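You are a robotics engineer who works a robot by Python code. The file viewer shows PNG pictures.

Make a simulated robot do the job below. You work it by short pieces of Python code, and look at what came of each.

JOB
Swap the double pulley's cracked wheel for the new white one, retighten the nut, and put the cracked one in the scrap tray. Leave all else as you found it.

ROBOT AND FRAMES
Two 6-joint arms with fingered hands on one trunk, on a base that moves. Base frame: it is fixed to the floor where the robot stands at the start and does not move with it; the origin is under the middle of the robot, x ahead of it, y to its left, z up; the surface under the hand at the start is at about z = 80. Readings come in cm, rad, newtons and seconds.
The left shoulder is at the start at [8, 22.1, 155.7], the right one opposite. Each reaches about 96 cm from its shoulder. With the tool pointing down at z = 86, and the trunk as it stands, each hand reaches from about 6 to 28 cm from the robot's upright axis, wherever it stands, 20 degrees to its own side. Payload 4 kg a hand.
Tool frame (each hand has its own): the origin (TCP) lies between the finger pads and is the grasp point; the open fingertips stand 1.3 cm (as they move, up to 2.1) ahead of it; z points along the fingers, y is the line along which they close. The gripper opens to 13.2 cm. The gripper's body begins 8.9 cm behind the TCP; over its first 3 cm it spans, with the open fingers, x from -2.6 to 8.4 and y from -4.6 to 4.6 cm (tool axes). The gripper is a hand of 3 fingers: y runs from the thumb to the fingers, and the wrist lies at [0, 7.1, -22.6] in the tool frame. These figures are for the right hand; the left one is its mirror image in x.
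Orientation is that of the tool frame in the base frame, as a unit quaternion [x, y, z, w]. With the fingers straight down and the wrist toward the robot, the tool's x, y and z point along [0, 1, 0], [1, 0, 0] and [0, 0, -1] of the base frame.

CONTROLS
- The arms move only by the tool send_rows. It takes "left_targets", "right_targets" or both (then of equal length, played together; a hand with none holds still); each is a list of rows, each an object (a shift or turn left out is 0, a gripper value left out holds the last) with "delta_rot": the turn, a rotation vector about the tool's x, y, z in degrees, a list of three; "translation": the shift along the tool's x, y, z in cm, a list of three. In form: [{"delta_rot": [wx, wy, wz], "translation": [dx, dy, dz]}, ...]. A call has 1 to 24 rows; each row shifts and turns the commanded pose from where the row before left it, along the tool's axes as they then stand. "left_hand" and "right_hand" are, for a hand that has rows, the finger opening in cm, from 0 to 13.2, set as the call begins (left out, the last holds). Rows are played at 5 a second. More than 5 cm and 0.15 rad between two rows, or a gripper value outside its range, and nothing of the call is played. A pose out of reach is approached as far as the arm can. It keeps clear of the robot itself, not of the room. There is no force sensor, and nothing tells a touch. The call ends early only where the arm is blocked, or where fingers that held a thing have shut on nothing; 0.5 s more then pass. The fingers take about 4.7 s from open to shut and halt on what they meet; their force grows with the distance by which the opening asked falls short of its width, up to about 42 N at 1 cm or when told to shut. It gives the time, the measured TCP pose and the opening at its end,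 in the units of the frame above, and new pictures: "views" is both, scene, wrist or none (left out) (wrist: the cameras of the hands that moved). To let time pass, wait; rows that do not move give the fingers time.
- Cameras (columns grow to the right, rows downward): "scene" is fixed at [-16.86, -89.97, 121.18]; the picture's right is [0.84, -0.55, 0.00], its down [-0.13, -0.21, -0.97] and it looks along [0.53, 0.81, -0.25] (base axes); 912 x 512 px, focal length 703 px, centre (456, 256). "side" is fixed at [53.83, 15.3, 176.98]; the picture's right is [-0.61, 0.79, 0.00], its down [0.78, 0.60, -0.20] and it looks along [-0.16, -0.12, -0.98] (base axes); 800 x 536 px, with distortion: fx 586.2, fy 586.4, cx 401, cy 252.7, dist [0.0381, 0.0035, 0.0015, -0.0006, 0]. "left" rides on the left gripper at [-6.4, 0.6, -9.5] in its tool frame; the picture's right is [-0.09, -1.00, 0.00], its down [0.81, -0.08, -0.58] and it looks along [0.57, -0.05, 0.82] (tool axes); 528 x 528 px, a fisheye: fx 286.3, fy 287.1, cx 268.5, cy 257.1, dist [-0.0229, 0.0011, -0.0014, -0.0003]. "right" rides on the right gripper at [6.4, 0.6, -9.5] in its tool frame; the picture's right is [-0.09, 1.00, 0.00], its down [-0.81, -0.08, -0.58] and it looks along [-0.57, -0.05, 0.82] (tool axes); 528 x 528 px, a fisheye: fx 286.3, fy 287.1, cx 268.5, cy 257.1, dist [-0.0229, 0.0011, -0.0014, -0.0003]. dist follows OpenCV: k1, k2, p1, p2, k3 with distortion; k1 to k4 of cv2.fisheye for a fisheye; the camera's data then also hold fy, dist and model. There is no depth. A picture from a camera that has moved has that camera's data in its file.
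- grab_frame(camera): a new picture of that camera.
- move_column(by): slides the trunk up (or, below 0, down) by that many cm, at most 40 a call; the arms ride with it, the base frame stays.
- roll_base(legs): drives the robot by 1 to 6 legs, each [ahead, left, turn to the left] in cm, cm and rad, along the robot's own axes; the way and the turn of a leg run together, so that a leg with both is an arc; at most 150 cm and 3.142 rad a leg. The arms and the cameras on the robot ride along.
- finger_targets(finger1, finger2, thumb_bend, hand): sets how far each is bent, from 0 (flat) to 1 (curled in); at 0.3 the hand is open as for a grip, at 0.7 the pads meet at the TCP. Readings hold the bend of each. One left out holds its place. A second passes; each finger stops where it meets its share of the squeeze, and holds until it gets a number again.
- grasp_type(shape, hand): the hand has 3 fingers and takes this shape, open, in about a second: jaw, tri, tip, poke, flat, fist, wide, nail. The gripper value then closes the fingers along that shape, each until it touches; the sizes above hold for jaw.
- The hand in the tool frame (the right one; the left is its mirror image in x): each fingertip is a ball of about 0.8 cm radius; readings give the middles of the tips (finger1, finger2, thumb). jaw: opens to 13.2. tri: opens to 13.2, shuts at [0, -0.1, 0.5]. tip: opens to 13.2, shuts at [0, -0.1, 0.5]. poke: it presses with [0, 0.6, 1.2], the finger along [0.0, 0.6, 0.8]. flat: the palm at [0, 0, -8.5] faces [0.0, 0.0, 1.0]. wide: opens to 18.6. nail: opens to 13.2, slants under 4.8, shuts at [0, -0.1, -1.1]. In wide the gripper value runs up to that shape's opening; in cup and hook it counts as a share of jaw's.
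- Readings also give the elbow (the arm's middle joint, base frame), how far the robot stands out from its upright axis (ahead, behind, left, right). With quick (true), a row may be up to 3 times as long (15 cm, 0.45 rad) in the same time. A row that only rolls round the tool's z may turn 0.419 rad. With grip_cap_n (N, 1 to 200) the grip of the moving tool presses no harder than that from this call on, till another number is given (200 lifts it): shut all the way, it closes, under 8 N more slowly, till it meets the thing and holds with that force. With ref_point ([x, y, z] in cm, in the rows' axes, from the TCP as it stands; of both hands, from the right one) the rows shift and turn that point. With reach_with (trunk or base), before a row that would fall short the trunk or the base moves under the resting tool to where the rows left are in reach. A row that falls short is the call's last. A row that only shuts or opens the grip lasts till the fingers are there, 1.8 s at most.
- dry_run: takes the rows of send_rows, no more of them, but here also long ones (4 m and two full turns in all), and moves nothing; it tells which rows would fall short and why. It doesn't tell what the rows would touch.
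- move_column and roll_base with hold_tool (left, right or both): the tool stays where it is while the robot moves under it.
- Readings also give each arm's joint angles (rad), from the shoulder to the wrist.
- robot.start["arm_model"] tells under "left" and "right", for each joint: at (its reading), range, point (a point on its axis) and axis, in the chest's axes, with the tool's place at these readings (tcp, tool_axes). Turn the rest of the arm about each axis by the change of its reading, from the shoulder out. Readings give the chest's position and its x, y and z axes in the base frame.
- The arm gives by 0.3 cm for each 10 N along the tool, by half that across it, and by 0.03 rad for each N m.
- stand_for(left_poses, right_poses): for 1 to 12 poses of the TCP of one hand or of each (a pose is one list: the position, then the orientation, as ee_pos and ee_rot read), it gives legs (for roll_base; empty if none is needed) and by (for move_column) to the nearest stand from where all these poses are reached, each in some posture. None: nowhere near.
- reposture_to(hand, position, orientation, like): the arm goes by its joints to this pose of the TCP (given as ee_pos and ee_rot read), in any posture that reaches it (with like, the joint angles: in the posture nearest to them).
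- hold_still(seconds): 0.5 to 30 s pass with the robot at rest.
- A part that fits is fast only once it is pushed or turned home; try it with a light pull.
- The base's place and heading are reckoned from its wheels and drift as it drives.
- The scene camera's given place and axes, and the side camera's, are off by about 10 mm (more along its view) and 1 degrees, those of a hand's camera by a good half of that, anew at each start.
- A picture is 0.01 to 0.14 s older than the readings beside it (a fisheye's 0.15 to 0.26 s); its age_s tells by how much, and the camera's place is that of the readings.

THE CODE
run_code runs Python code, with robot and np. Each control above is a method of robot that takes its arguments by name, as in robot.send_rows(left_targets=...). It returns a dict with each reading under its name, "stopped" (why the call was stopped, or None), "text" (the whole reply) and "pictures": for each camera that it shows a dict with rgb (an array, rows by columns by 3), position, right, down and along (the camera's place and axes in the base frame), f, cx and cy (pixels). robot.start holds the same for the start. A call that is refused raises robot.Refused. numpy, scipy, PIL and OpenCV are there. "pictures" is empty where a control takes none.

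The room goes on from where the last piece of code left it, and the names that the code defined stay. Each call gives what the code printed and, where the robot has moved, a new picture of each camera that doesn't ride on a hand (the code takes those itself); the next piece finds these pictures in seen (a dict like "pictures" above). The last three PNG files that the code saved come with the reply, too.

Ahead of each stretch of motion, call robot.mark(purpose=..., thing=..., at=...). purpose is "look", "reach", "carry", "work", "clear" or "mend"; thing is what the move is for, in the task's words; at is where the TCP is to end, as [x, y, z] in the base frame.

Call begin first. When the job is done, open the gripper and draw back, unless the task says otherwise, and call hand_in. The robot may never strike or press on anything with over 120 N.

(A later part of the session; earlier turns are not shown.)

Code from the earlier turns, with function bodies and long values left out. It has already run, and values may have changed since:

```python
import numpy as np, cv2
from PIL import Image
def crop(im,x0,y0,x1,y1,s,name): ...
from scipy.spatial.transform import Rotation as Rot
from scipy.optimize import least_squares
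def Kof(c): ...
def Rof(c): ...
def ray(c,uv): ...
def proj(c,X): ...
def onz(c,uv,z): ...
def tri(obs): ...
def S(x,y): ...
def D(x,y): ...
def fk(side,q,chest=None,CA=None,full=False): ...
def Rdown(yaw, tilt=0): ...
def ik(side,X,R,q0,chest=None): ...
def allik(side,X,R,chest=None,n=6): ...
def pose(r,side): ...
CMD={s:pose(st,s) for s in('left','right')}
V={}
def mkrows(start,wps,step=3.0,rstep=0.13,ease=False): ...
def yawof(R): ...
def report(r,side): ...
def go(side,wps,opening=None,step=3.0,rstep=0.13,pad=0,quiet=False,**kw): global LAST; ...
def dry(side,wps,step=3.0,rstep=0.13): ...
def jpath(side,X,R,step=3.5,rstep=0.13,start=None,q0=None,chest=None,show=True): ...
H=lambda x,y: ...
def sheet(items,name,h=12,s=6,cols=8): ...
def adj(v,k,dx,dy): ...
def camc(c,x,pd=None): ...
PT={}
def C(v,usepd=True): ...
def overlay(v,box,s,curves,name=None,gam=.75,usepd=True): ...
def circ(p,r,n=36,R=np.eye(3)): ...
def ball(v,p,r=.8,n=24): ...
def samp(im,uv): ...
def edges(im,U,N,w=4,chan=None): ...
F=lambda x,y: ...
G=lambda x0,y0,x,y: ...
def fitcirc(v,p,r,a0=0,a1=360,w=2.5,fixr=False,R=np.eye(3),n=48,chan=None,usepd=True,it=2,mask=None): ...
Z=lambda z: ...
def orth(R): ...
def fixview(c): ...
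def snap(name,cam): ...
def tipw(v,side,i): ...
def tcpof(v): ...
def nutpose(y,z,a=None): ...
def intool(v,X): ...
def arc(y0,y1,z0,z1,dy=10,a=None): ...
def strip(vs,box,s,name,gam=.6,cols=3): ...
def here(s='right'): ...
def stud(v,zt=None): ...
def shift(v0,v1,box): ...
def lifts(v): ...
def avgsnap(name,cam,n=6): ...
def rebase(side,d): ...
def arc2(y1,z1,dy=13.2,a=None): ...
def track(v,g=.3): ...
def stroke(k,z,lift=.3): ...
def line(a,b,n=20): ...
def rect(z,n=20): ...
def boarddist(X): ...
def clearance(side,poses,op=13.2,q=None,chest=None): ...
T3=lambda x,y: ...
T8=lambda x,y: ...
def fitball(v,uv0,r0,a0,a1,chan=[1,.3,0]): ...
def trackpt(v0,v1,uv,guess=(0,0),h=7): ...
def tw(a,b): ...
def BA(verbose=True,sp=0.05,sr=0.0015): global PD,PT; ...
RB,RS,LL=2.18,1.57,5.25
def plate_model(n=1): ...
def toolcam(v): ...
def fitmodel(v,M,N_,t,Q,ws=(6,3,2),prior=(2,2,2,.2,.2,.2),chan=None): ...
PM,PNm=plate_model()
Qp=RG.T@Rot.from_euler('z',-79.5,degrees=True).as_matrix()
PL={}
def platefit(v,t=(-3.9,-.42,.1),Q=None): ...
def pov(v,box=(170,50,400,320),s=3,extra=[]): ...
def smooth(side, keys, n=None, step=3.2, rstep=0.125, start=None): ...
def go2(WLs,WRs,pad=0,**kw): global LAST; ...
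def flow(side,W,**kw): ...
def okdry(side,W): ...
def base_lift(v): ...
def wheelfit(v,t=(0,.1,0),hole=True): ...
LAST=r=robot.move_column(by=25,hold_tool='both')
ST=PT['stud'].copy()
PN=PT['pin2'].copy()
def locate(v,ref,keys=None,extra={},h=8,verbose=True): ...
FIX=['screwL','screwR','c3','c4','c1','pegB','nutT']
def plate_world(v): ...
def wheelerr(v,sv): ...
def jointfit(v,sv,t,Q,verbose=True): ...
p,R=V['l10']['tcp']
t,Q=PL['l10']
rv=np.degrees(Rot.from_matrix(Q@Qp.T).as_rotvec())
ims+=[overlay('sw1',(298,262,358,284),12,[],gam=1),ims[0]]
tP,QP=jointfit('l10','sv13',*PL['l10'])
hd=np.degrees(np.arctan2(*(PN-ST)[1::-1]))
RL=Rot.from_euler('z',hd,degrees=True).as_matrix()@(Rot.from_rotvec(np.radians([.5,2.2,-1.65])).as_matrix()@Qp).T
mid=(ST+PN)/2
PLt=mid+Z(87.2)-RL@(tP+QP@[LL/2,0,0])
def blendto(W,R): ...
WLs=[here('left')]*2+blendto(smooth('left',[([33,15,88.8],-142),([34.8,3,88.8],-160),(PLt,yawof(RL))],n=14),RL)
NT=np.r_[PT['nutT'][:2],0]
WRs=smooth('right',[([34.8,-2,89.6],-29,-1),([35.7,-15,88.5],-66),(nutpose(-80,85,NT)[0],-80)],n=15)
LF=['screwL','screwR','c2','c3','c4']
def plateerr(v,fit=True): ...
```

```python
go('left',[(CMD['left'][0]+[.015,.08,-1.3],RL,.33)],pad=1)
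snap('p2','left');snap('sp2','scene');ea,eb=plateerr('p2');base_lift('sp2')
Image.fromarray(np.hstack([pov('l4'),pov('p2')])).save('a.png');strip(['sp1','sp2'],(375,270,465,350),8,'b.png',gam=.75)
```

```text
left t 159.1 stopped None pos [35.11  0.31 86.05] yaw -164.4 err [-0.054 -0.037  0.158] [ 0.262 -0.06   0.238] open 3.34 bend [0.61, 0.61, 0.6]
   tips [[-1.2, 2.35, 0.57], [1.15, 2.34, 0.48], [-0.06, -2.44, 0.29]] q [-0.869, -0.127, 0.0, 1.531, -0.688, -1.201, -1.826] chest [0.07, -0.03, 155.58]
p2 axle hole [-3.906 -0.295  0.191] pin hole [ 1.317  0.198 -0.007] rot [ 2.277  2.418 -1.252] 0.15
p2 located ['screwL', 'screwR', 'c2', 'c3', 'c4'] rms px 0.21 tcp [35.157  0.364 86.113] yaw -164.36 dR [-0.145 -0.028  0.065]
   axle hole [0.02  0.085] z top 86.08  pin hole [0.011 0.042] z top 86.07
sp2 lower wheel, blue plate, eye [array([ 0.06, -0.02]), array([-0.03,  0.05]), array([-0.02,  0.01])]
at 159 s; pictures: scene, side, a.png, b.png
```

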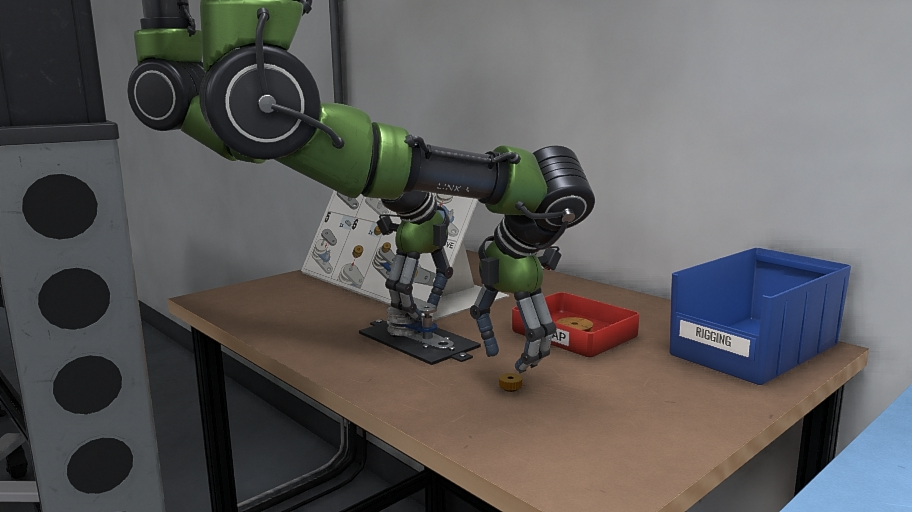

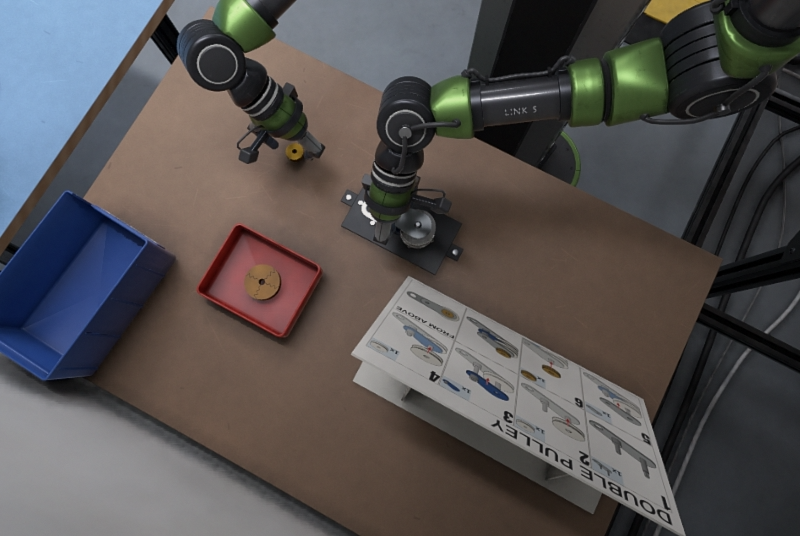

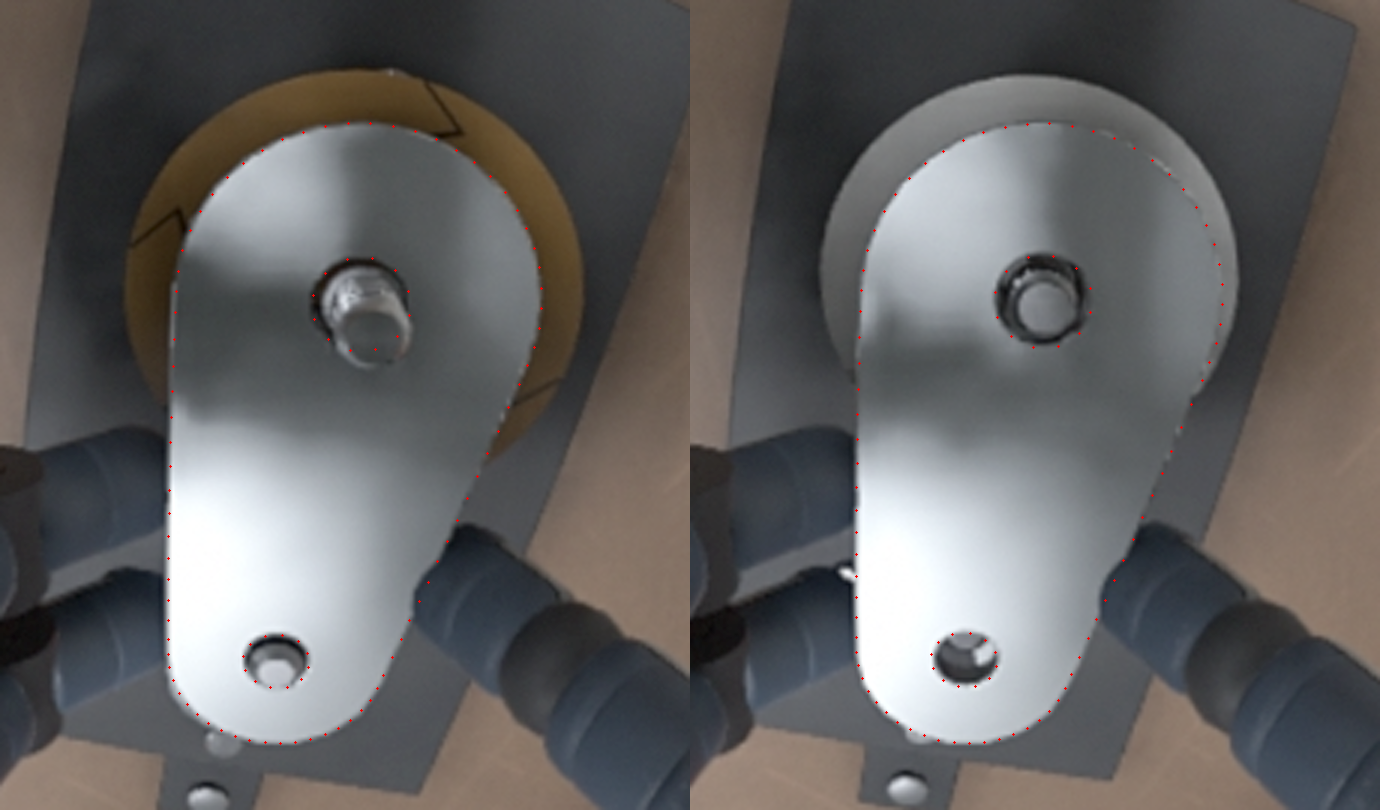

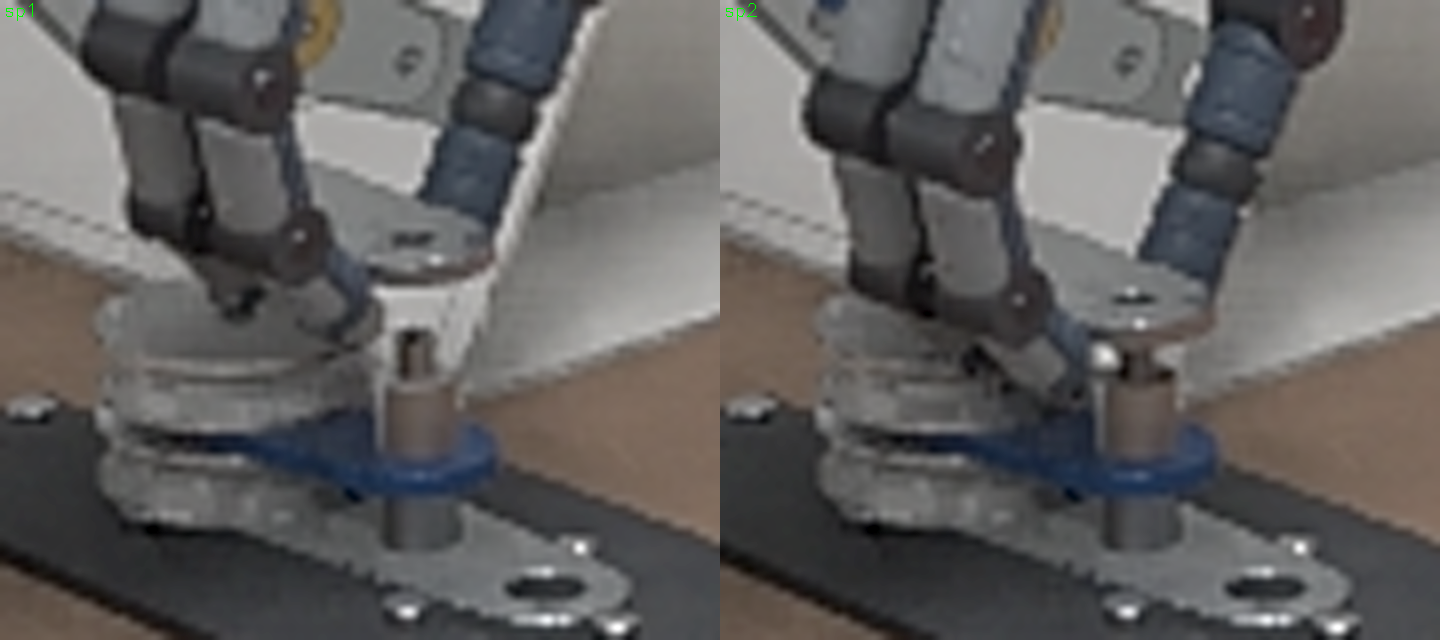

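```python
p=CMD['left'][0]+[-.04,-.05,0]
go('left',[(p+Z(-.25),RL),(p+Z(-1.05),RL,.2)],pad=1)
snap('p3','left');snap('sp3','scene');ea,eb=plateerr('p3');base_lift('sp3')
Image.fromarray(np.hstack([pov('l4'),pov('p3')])).save('a.png');strip(['sl3','sp3'],(375,270,465,350),8,'b.png',gam=.75)
```

```text
left t 160.3 stopped None pos [34.96  0.29 84.93] yaw -164.5 err [-0.164 -0.007  0.088] [ 0.26  -0.059  0.146] open 3.3 bend [0.61, 0.61, 0.6]
   tips [[-1.2, 2.35, 0.57], [1.15, 2.34, 0.48], [-0.06, -2.44, 0.29]] q [-0.871, -0.12, 0.0, 1.492, -0.696, -1.178, -1.803] chest [0.07, -0.04, 155.58]
p3 axle hole [-3.899 -0.297  0.257] pin hole [1.322 0.187 0.008] rot [ 1.874  2.93  -1.349] 0.17
p3 located ['screwR', 'c2', 'c3', 'c4'] rms px 0.24 tcp [35.103  0.336 85.135] yaw -164.41 dR [-0.319 -0.059 -0.004]
   axle hole [-0.029  0.049] z top 85.02  pin hole [-0.033  0.008] z top 85.08
sp3 lower wheel, blue plate, eye [array([ 0.01, -0.02]), array([-0.01,  0.05]), array([-0.02,  0.01])]
at 160 s; pictures: scene, side, a.png, b.png
```

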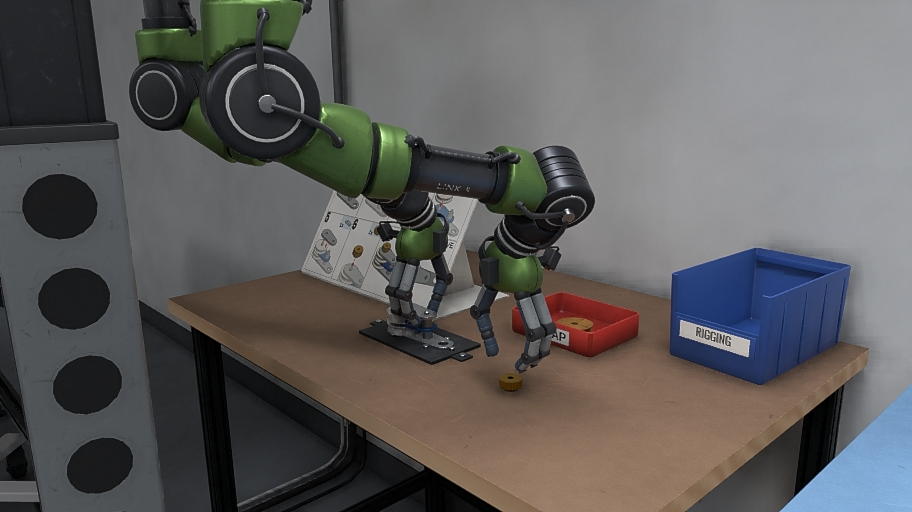

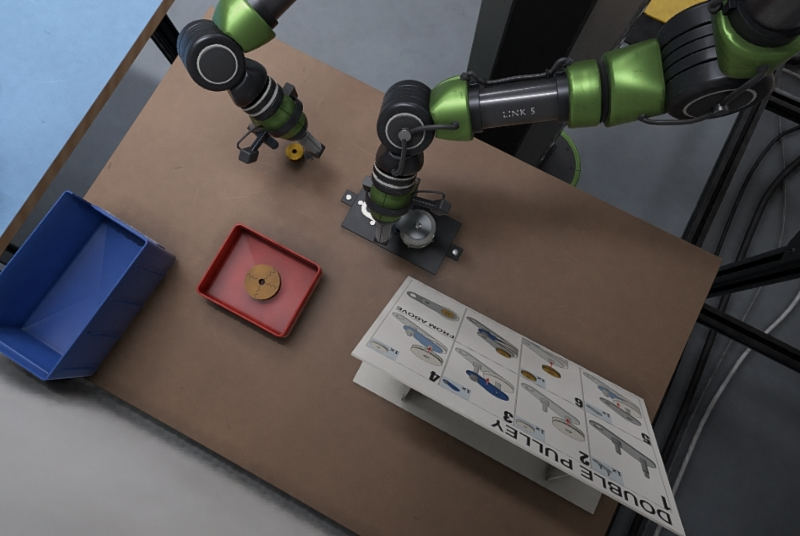

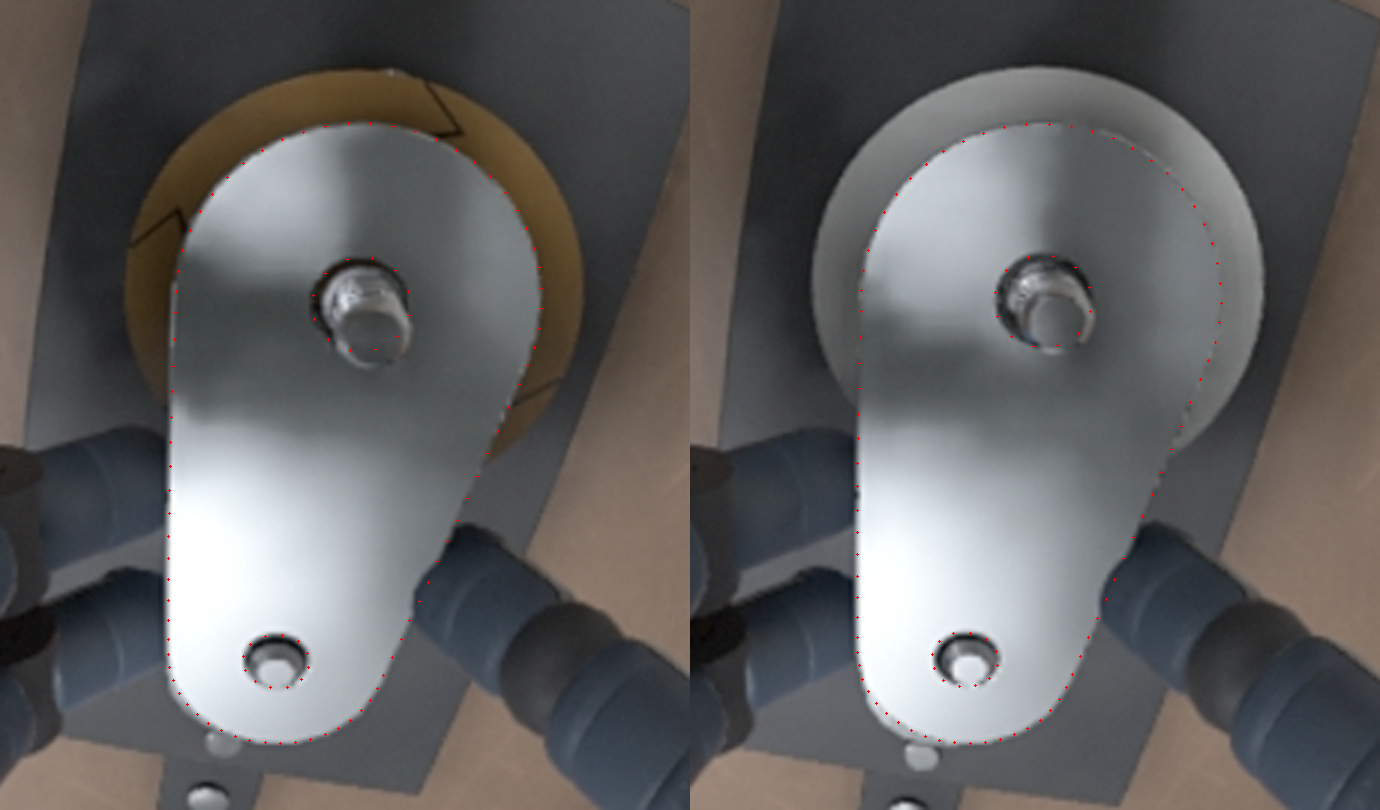

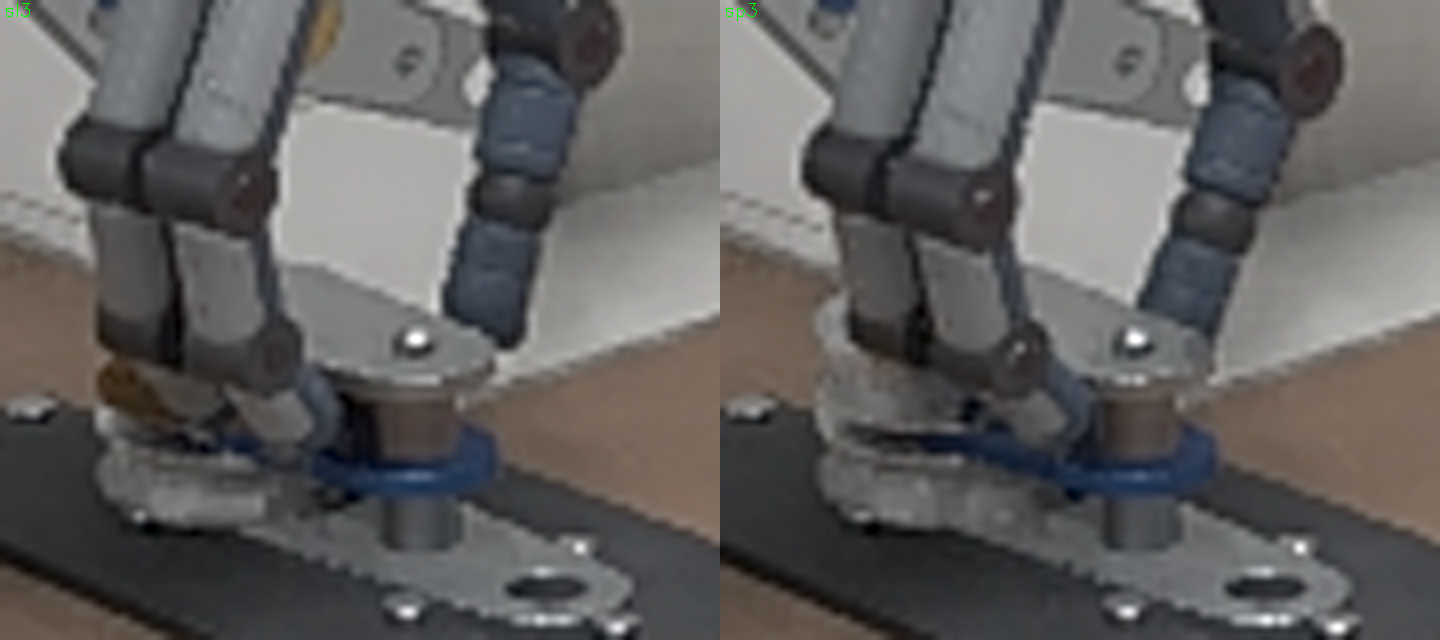

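```python
robot.mark(purpose='clear',thing='top plate',at=[28,29,99])
go('left',[here('left'),(CMD['left'][0]+Z(1.5),RL,.8),(CMD['left'][0]+Z(4.2),RL,1.4),(CMD['left'][0]+Z(4.6),RL)],opening=5.4)
snap('p4','left');snap('sp4','scene')
p,R=V['p4']['tcp'];platefit('p4',R.T@(np.r_[ST[:2],84.95]-p),QP);plateerr('p4',False);base_lift('sp4')
snap('m2','right');h=fitcirc('m2',NT+Z(81.64),.42,w=4,chan=[1,1,0]);print(h,fitcirc('m2',h[0],1.48,100,280),NT,V['m2']['tcp'][0]-CMD['right'][0])
NTc=h[0]-(V['m2']['tcp'][0]-CMD['right'][0]);NTc[2]=0;print(NTc)
WLs=smooth('left',[([34.3,6,92.5],-160),([28,29,99],-135)],n=13)
WRs=smooth('right',[(nutpose(-80,81.68,(NTc*.7+NT*.3))[0],-80)],n=8)
clearance('left',WLs[::3],10)
if okdry('left',WLs):
    robot.mark(purpose='reach',thing='nut',at=WRs[-1][0].tolist())
    go2(WLs,[here()]*5+WRs,pad=1,left_hand=9,right_hand=3.9)
    snap('m3','right');avgsnap('sm3','scene',3);snap('dm3','side');print(stud('m3'),V['m3']['tcp'][0]-CMD['right'][0])
    strip(['sn2','sm3'],(375,285,455,350),9,'b.png',gam=.75);strip(['m3'],(170,170,360,310),4,'a.png',gam=.75)
```

```text
left t 162.8 stopped None pos [35.06  0.21 89.4 ] yaw -164.5 err [-0.064 -0.087 -0.042] [ 0.26  -0.059  0.146] open 5.38 bend [0.54, 0.54, 0.53]
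   tips [[-1.12, 3.49, 0.51], [1.18, 3.37, 0.51], [0.03, -3.5, 0.48]] q [-0.873, -0.15, 0.0, 1.656, -0.665, -1.283, -1.892] chest [0.06, -0.03, 155.58]
p4 axle hole [-3.763 -0.375  4.336] pin hole [1.461 0.121 4.151] rot [ 0.972  2.125 -1.189] 0.17
p4 located ['screwL', 'screwR', 'c2', 'c3', 'c4'] rms px 0.41 tcp [35.085  0.286 89.126] yaw -164.33 dR [-0.1    0.013  0.173]
   axle hole [-0.02   0.043] z top 84.94  pin hole [-0.029 -0.   ] z top 84.92
sp4 lower wheel, blue plate, eye [array([ 0.1 , -0.02]), array([-0.03,  0.05]), array([-0.03,  0.01])]
(array([ 36.028, -20.998,  81.64 ]), np.float64(0.41251139443983764), np.float64(0.004427504257210224)) (array([ 36.04 , -20.995,  81.64 ]), np.float64(1.4858137329337622), np.float64(0.01214779447783565)) [ 36.082 -20.981   0.   ] [ 0.033  0.067 -0.029]
[ 35.995 -21.065   0.   ]
[34.968  1.581 90.207] yaw -164 [-0.83 -0.2   1.72 -0.65 -1.25 -1.91] e 0.00 tips 7.3 minz 89.7 cam 18.0 hand 16.9 forearm 29.1
[33.777  8.768 93.585] yaw -157 [-0.69 -0.34  1.94 -0.63 -1.28 -1.98] e 0.00 tips 7.9 minz 93.1 cam 20.4 hand 18.0 forearm 30.2
[32.052 16.176 96.208] yaw -150 [-0.48 -0.48  2.11 -0.6  -1.26 -2.06] e 0.00 tips 9.8 minz 95.7 cam 22.9 hand 19.7 forearm 31.7
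[29.804 23.787 98.201] yaw -141 [-0.16 -0.59  2.22 -0.54 -1.18 -2.22] e 0.00 tips 11.9 minz 97.7 cam 25.5 hand 21.5 forearm 33.1
[28. 29. 99.] yaw -135 [ 0.13 -0.63  2.27 -0.46 -1.1  -2.39] e 0.00 tips 13.3 minz 98.5 cam 27.3 hand 22.6 forearm 33.9
left 13 every row is in reach
left t 166.0 stopped None pos [27.84 29.05 99.01] yaw -135.2 err [-0.16  0.05  0.01] [-0.062  0.15  -0.178] open 8.88 bend [0.43, 0.43, 0.44]
   tips [[-1.2, 5.27, 0.5], [1.13, 5.31, 0.53], [0.02, -5.34, 0.42]] q [0.129, -0.644, 0.0, 2.272, -0.456, -1.087, -2.388] chest [0.19, -0.04, 155.66]
right t 166.0 stopped None pos [ 36.06 -20.64  81.62] yaw -80.1 err [ 0.082  0.153 -0.06 ] [ 0.114  0.01  -0.13 ] open 3.97 bend [0.58, 0.58, 0.58]
   tips [[1.2, 2.7, 0.47], [-1.16, 2.62, 0.58], [0.03, -2.93, 0.39]] q [0.19, -0.15, 0.0, 1.419, 0.646, -1.56, 1.103] chest [0.19, -0.04, 155.66]
{'hole': array([0.011, 0.29 , 0.05 ]), 'r': np.float64(0.419), 'edge': np.float64(0.42), 'px': array([261. , 255.4])} [ 0.026  0.12  -0.077]
at 166 s; pictures: scene, side, b.png, a.png
```

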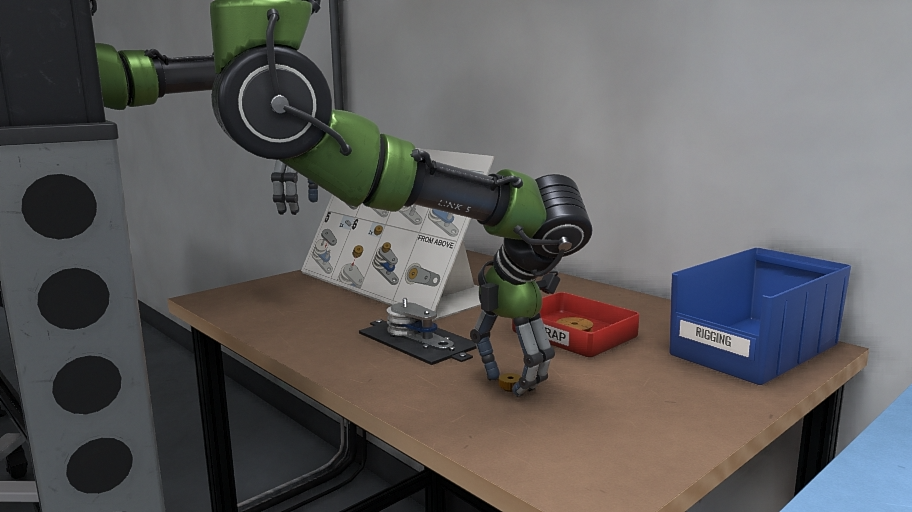

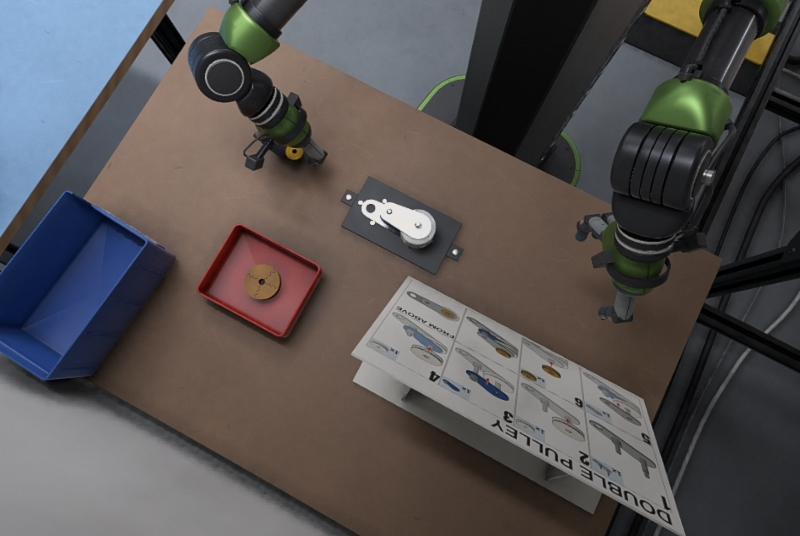

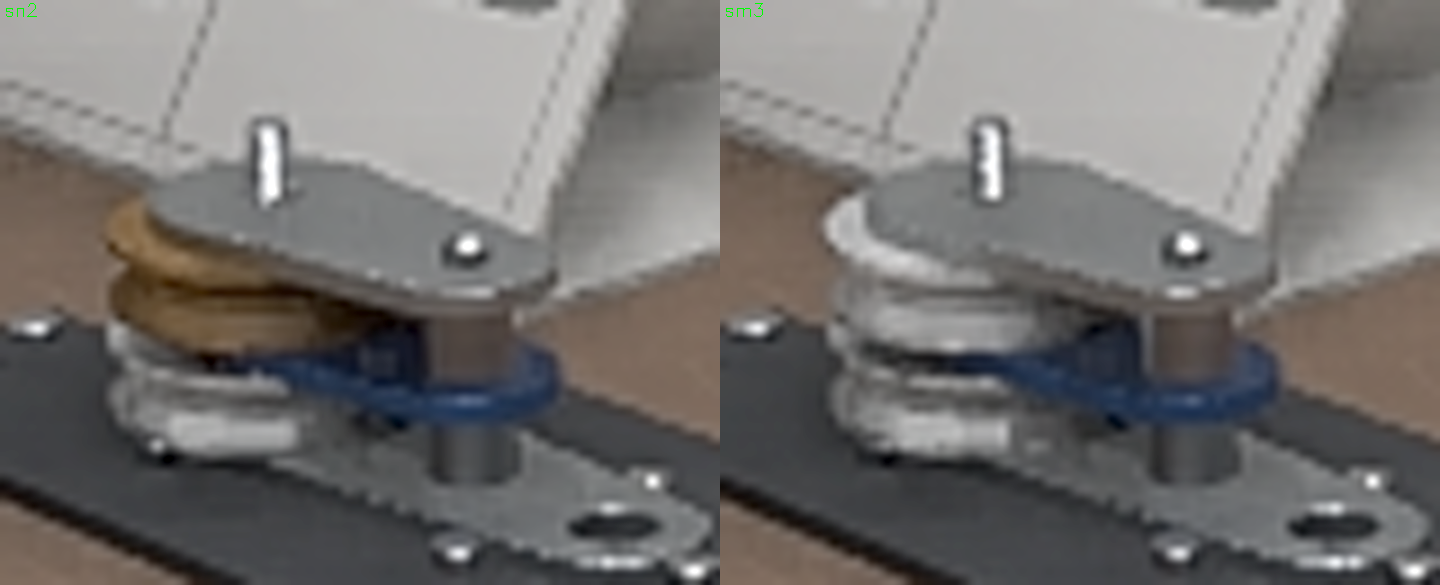

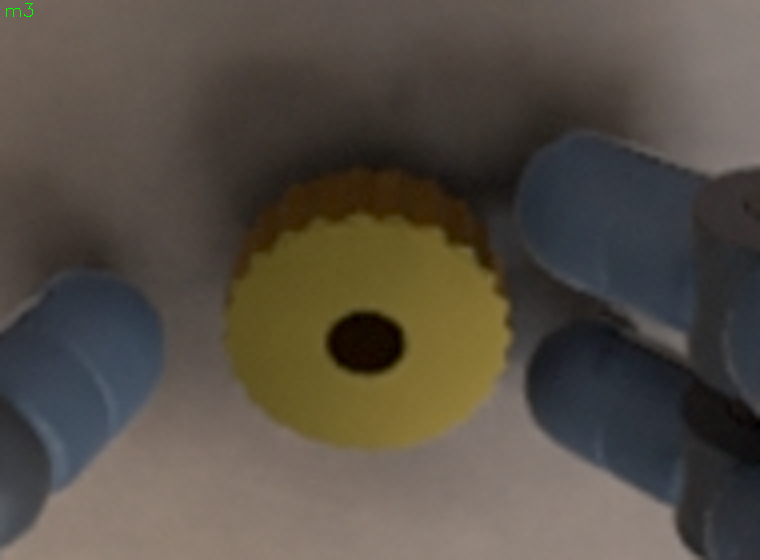

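```python
track('m3',.4)
go('right',[here()],opening=1.8,grip_cap_n=14);snap('m4','right');print(stud('m4'))
robot.mark(purpose='carry',thing='nut',at=nutpose(-5,87.2)[0].tolist())
W=smooth('right',[(CMD['right'][0]+[0,.2,2.2],-79),([35.7,-15,88],-62),([34.7,-2,89.6],-23),(nutpose(-5,88.55)[0],-5)],step=2.8)
NP={}
def nutfit(v,t=(-.03,.25,.03)):
    a=np.radians(np.r_[np.linspace(-60,35,24),np.linspace(145,235,24),np.linspace(82,100,6)]); u=np.c_[np.cos(a),np.sin(a),0*a]
    b=np.radians(np.linspace(0,345,24)); w=np.c_[np.cos(b),np.sin(b),0*b]
    t,Q,e=fitmodel(v,np.vstack([1.48*u,.42*w]),np.vstack([u,-w]),t,np.eye(3),ws=(3,2,1.5),prior=(1,1,1,.05,.05,.001)); NP[v]=(t,Q)
    print(v,'nut top',t,'tilt',np.degrees(Rot.from_matrix(Q).as_rotvec()),round(e,2)); return t,Q
if 2<LAST['right_opening']<2.7 and okdry('right',W):
    flow('right',W,pad=1);avgsnap('m5','right',3);avgsnap('sm5','scene',3);snap('dm5','side')
    for v in('m3','m4','m5','n1','g12'): print(stud(v));nutfit(v)
    for v in('g12','n1','m5'):
        p,R=locate(v,'w1',FIX);print('  hole',p+R@stud(v)['hole']-np.r_[ST[:2],0])
    print(CMD['right'][0])
    strip(['n1','m5'],(180,150,340,340),4,'a.png');strip(['sg12','sm5'],(380,270,440,330),12,'b.png',gam=.75)
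```

```text
right t 167.4 stopped None pos [ 36.06 -20.64  81.6 ] yaw -80.1 err [ 0.072  0.105 -0.049] [ 0.114  0.01  -0.13 ] open 2.4 bend [0.64, 0.64, 0.63]
   tips [[1.21, 1.92, 0.52], [-1.14, 1.94, 0.48], [0.02, -1.76, 0.34]] q [0.19, -0.15, 0.0, 1.417, 0.646, -1.56, 1.103] chest [0.19, -0.05, 155.66]
{'hole': array([-0.043,  0.307,  0.05 ]), 'r': np.float64(0.421), 'edge': np.float64(0.41), 'px': array([261.6, 256.4])}
right 14 every row is in reach
right t 171.3 stopped None pos [34.31  4.15 88.56] yaw -4.9 err [0.189 0.013 0.01 ] [-0.014 -0.324  0.056] open 2.33 bend [0.64, 0.64, 0.63]
   tips [[1.21, 1.92, 0.52], [-1.14, 1.94, 0.48], [0.02, -1.76, 0.34]] q [-0.66, 0.119, 0.0, 1.339, 0.487, -1.957, 0.815] chest [0.21, -0.01, 155.72]
{'hole': array([0.011, 0.29 , 0.05 ]), 'r': np.float64(0.419), 'edge': np.float64(0.42), 'px': array([261. , 255.4])}
m3 nut top [ 0.151  0.312 -0.14 ] tilt [-0.276  0.732  0.001] 0.11
{'hole': array([-0.043,  0.307,  0.05 ]), 'r': np.float64(0.421), 'edge': np.float64(0.41), 'px': array([261.6, 256.4])}
m4 nut top [ 0.198  0.341 -0.273] tilt [ 1.124  1.269 -0.007] 0.12
{'hole': array([-0.031,  0.287,  0.05 ]), 'r': np.float64(0.414), 'edge': np.float64(0.41), 'px': array([261.1, 256.2])}
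m5 nut top [ 0.258  0.339 -0.318] tilt [ 3.427  1.838 -0.012] 0.24
{'hole': array([-0.022,  0.251,  0.05 ]), 'r': np.float64(0.424), 'edge': np.float64(0.43), 'px': array([260.2, 256.1])}
n1 nut top [ 0.212  0.285 -0.252] tilt [ 1.416 -0.327  0.001] 0.21
{'hole': array([-0.022,  0.269,  0.05 ]), 'r': np.float64(0.42), 'edge': np.float64(0.43), 'px': array([260.6, 256.1])}
g12 nut top [ 0.291  0.32  -0.352] tilt [ 2.029  0.428 -0.014] 0.22
g12 located ['screwL', 'screwR', 'c3', 'c4', 'c1'] rms px 0.21 tcp [34.128  4.064 87.448] yaw 5.82 dR [ 0.114  0.008 -0.065]
  hole [ 0.025 -0.057 87.399]
n1 located ['screwL', 'screwR', 'c3', 'c4', 'c1'] rms px 0.54 tcp [34.094  4.106 89.314] yaw -4.97 dR [0.238 0.019 0.168]
  hole [-0.031 -0.064 89.264]
m5 located ['screwL', 'screwR', 'c3', 'c4', 'c1', 'pegB'] rms px 0.31 tcp [34.232  4.211 88.62 ] yaw -4.77 dR [0.386 0.033 0.211]
  hole [ 0.142  0.03  88.571]
[34.121  4.137 88.55 ]
at 171 s; pictures: scene, side, a.png, b.png
```

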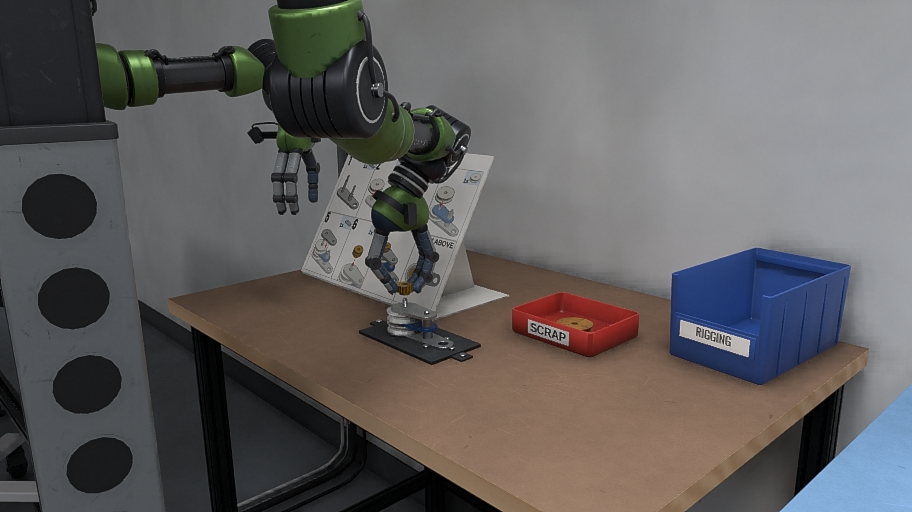

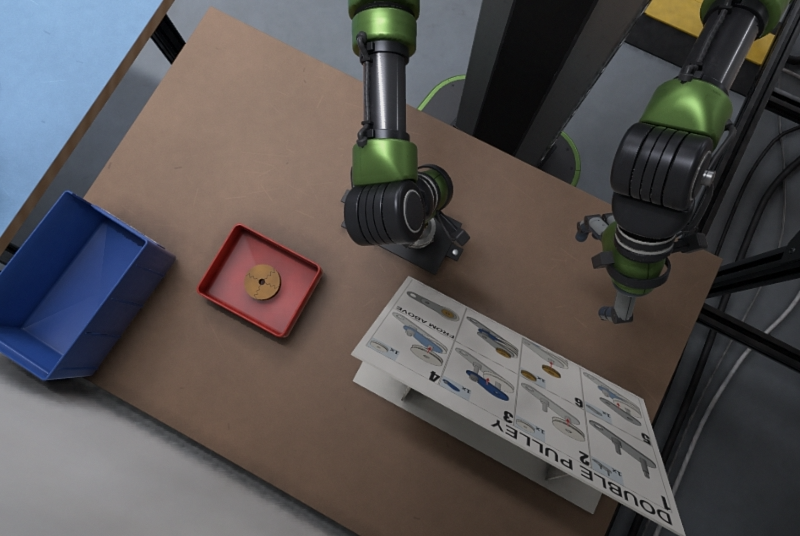

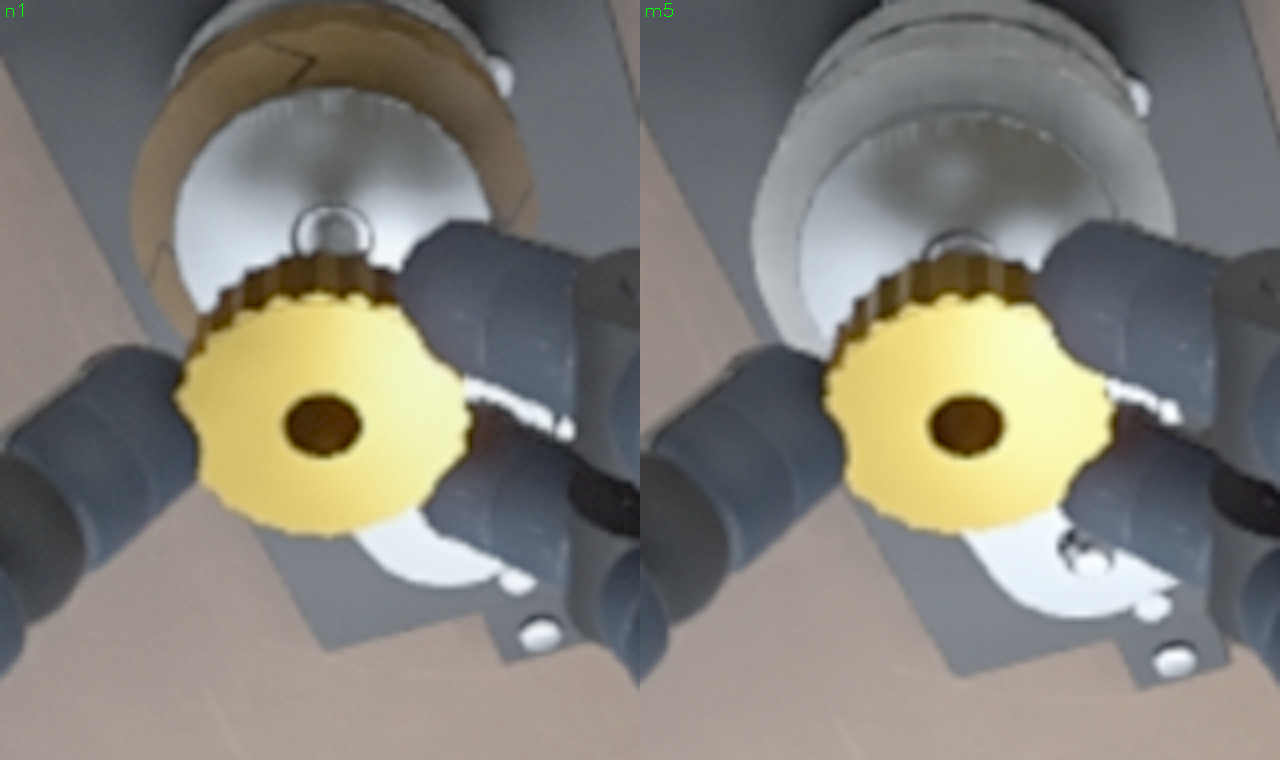

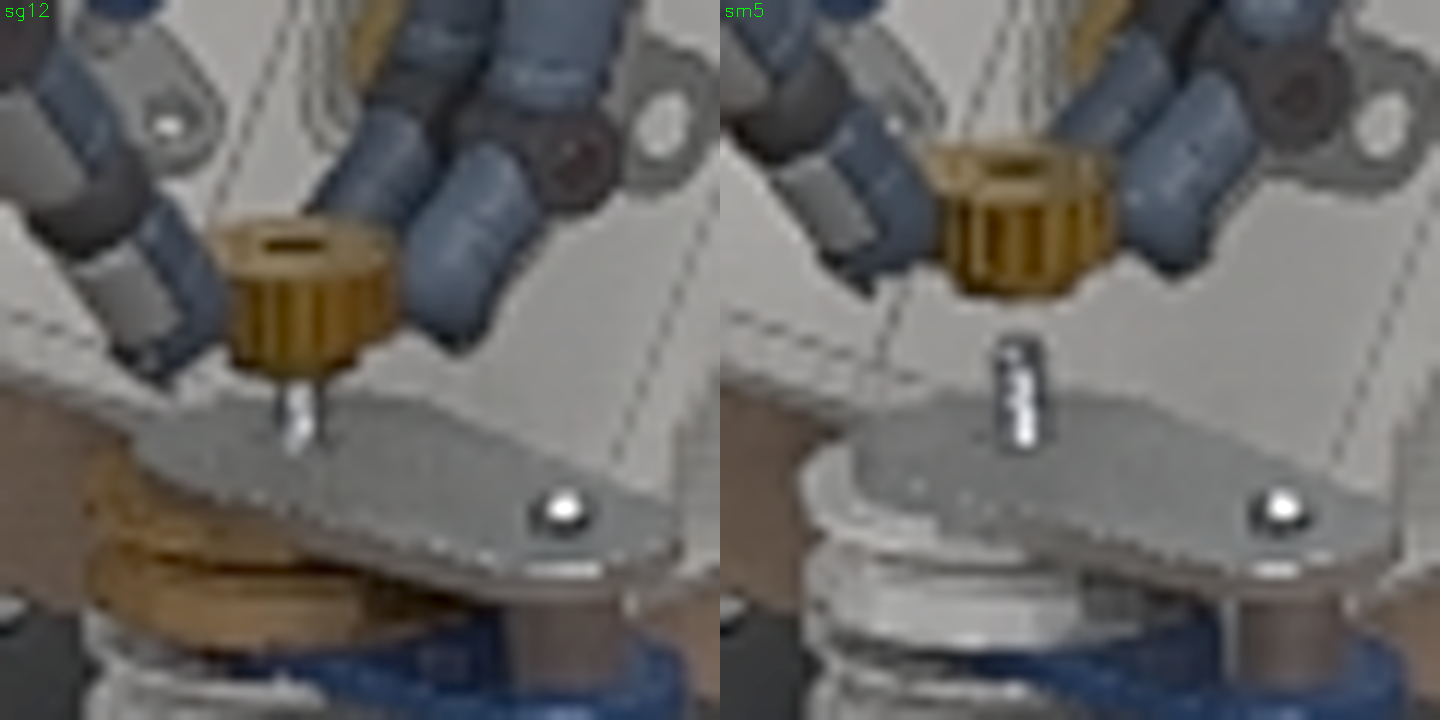

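```python
def nuterr(v,sv):
    snap(v,'right');snap(sv,'scene');s=stud(v);p,R=locate(v,'w1',FIX);e=p+R@s['hole']-np.r_[ST[:2],0]-[.015,-.04,0]
    print('   nut offset',e[:2],'top z %.2f'%e[2],'px',s['px'],'r',s['r'],'edge',s['edge'],'cmd z %.2f'%CMD['right'][0][2],'pulley',shift('sm3',sv,(386,318,410,338)),shift('sm3',sv,(418,308,440,340)));return np.r_[e[:2],0],e[2]
RN5=CMD['right'][1]
go('right',[(CMD['right'][0]+[-.11,-.07,-.58],RN5,.3)],pad=1);e,zt=nuterr('m6','sm6')
if np.linalg.norm(e)<.085:
    go('right',[(CMD['right'][0]-.5*e+Z(87.4-zt),RN5,.2)],pad=1);e,zt=nuterr('m7','sm7')
strip([v for v in('g12','m6','m7') if v in V],(200,170,320,300),4,'a.png');strip([v for v in('sg12','sm6','sm7') if v in V],(380,270,440,330),8,'b.png',gam=.75)
```

```text
right t 172.2 stopped None pos [34.02  4.06 87.98] yaw -4.9 err [ 0.009 -0.007  0.01 ] [-0.014 -0.324  0.056] open 2.23 bend [0.64, 0.64, 0.64]
   tips [[1.18, 1.83, 0.37], [-1.22, 1.77, 0.42], [0.01, -1.79, 0.38]] q [-0.658, 0.119, 0.0, 1.321, 0.483, -1.941, 0.806] chest [0.2, -0.02, 155.72]
m6 located ['screwL', 'screwR', 'c3', 'c4', 'c1', 'pegB'] rms px 0.36 tcp [34.068  4.03  88.023] yaw -4.82 dR [ 0.258 -0.014  0.124]
   nut offset [-0.06  -0.098] top z 87.97 px [260.4 256. ] r 0.417 edge 0.41 cmd z 87.97 pulley [0.02 0.  ] [ 0.01 -0.01]
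at 172 s; pictures: scene, side, a.png, b.png
```

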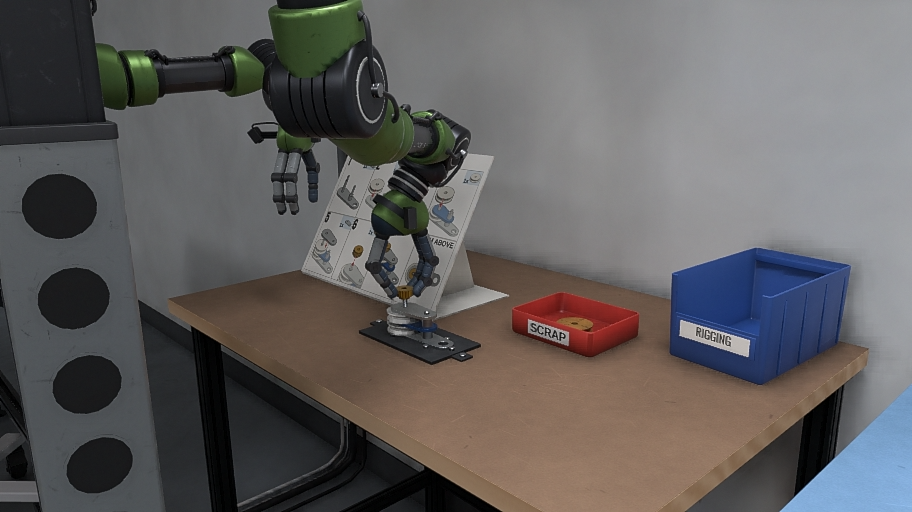

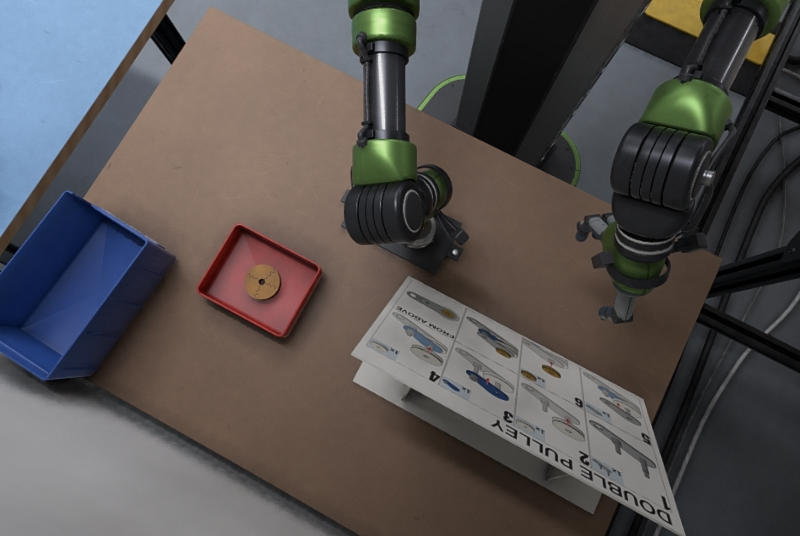

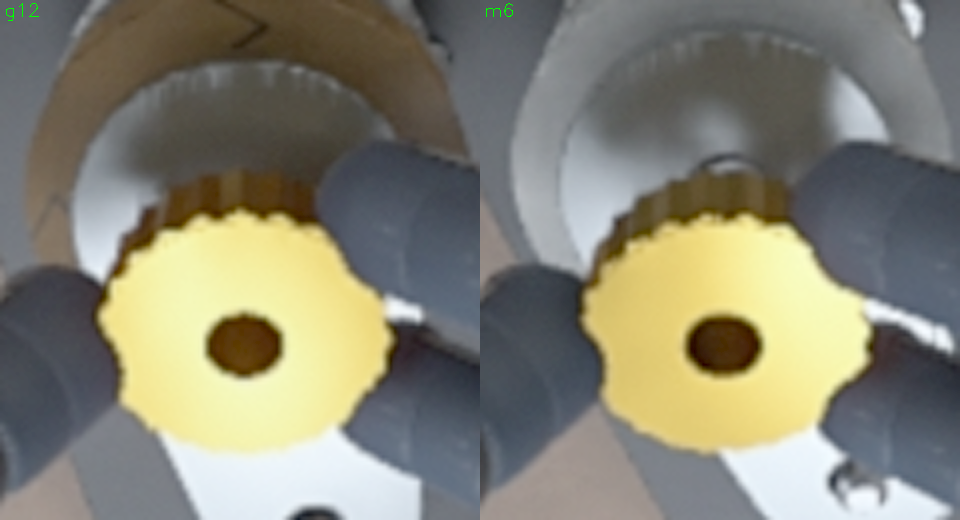

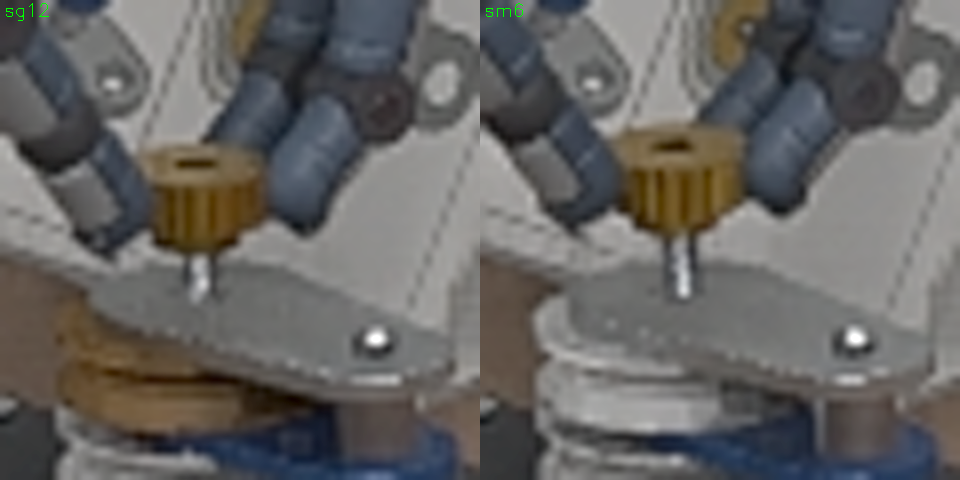

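```python
p=CMD['right'][0]+[.04,.06,0]
go('right',[(p+Z(-.05),RN5),(p+Z(-.55),RN5,.17)],pad=1);e,zt=nuterr('m7','sm7')
print(shift('sg12','sm7',(398,287,412,301)))
strip([v for v in('g12','m6','m7') if v in V],(200,170,320,300),4,'a.png');strip([v for v in('sg12','sm6','sm7') if v in V],(380,270,440,330),8,'b.png',gam=.75)
```

```text
right t 173.5 stopped None pos [34.17  4.18 87.4 ] yaw -4.9 err [ 0.119  0.053 -0.02 ] [-0.014 -0.324  0.056] open 2.2 bend [0.64, 0.64, 0.64]
   tips [[1.18, 1.83, 0.37], [-1.22, 1.77, 0.42], [0.01, -1.79, 0.38]] q [-0.66, 0.124, 0.0, 1.297, 0.48, -1.923, 0.798] chest [0.21, -0.01, 155.72]
m7 located ['screwL', 'screwR', 'c3', 'c4', 'c1', 'pegB'] rms px 0.46 tcp [34.138  4.091 87.414] yaw -4.83 dR [ 0.212 -0.016  0.126]
   nut offset [-0.034 -0.03 ] top z 87.36 px [259.4 256.1] r 0.416 edge 0.4 cmd z 87.42 pulley [0.02 0.  ] [ 0.02 -0.02]
[-0.04 -0.15]
at 173 s; pictures: scene, side, a.png, b.png
```

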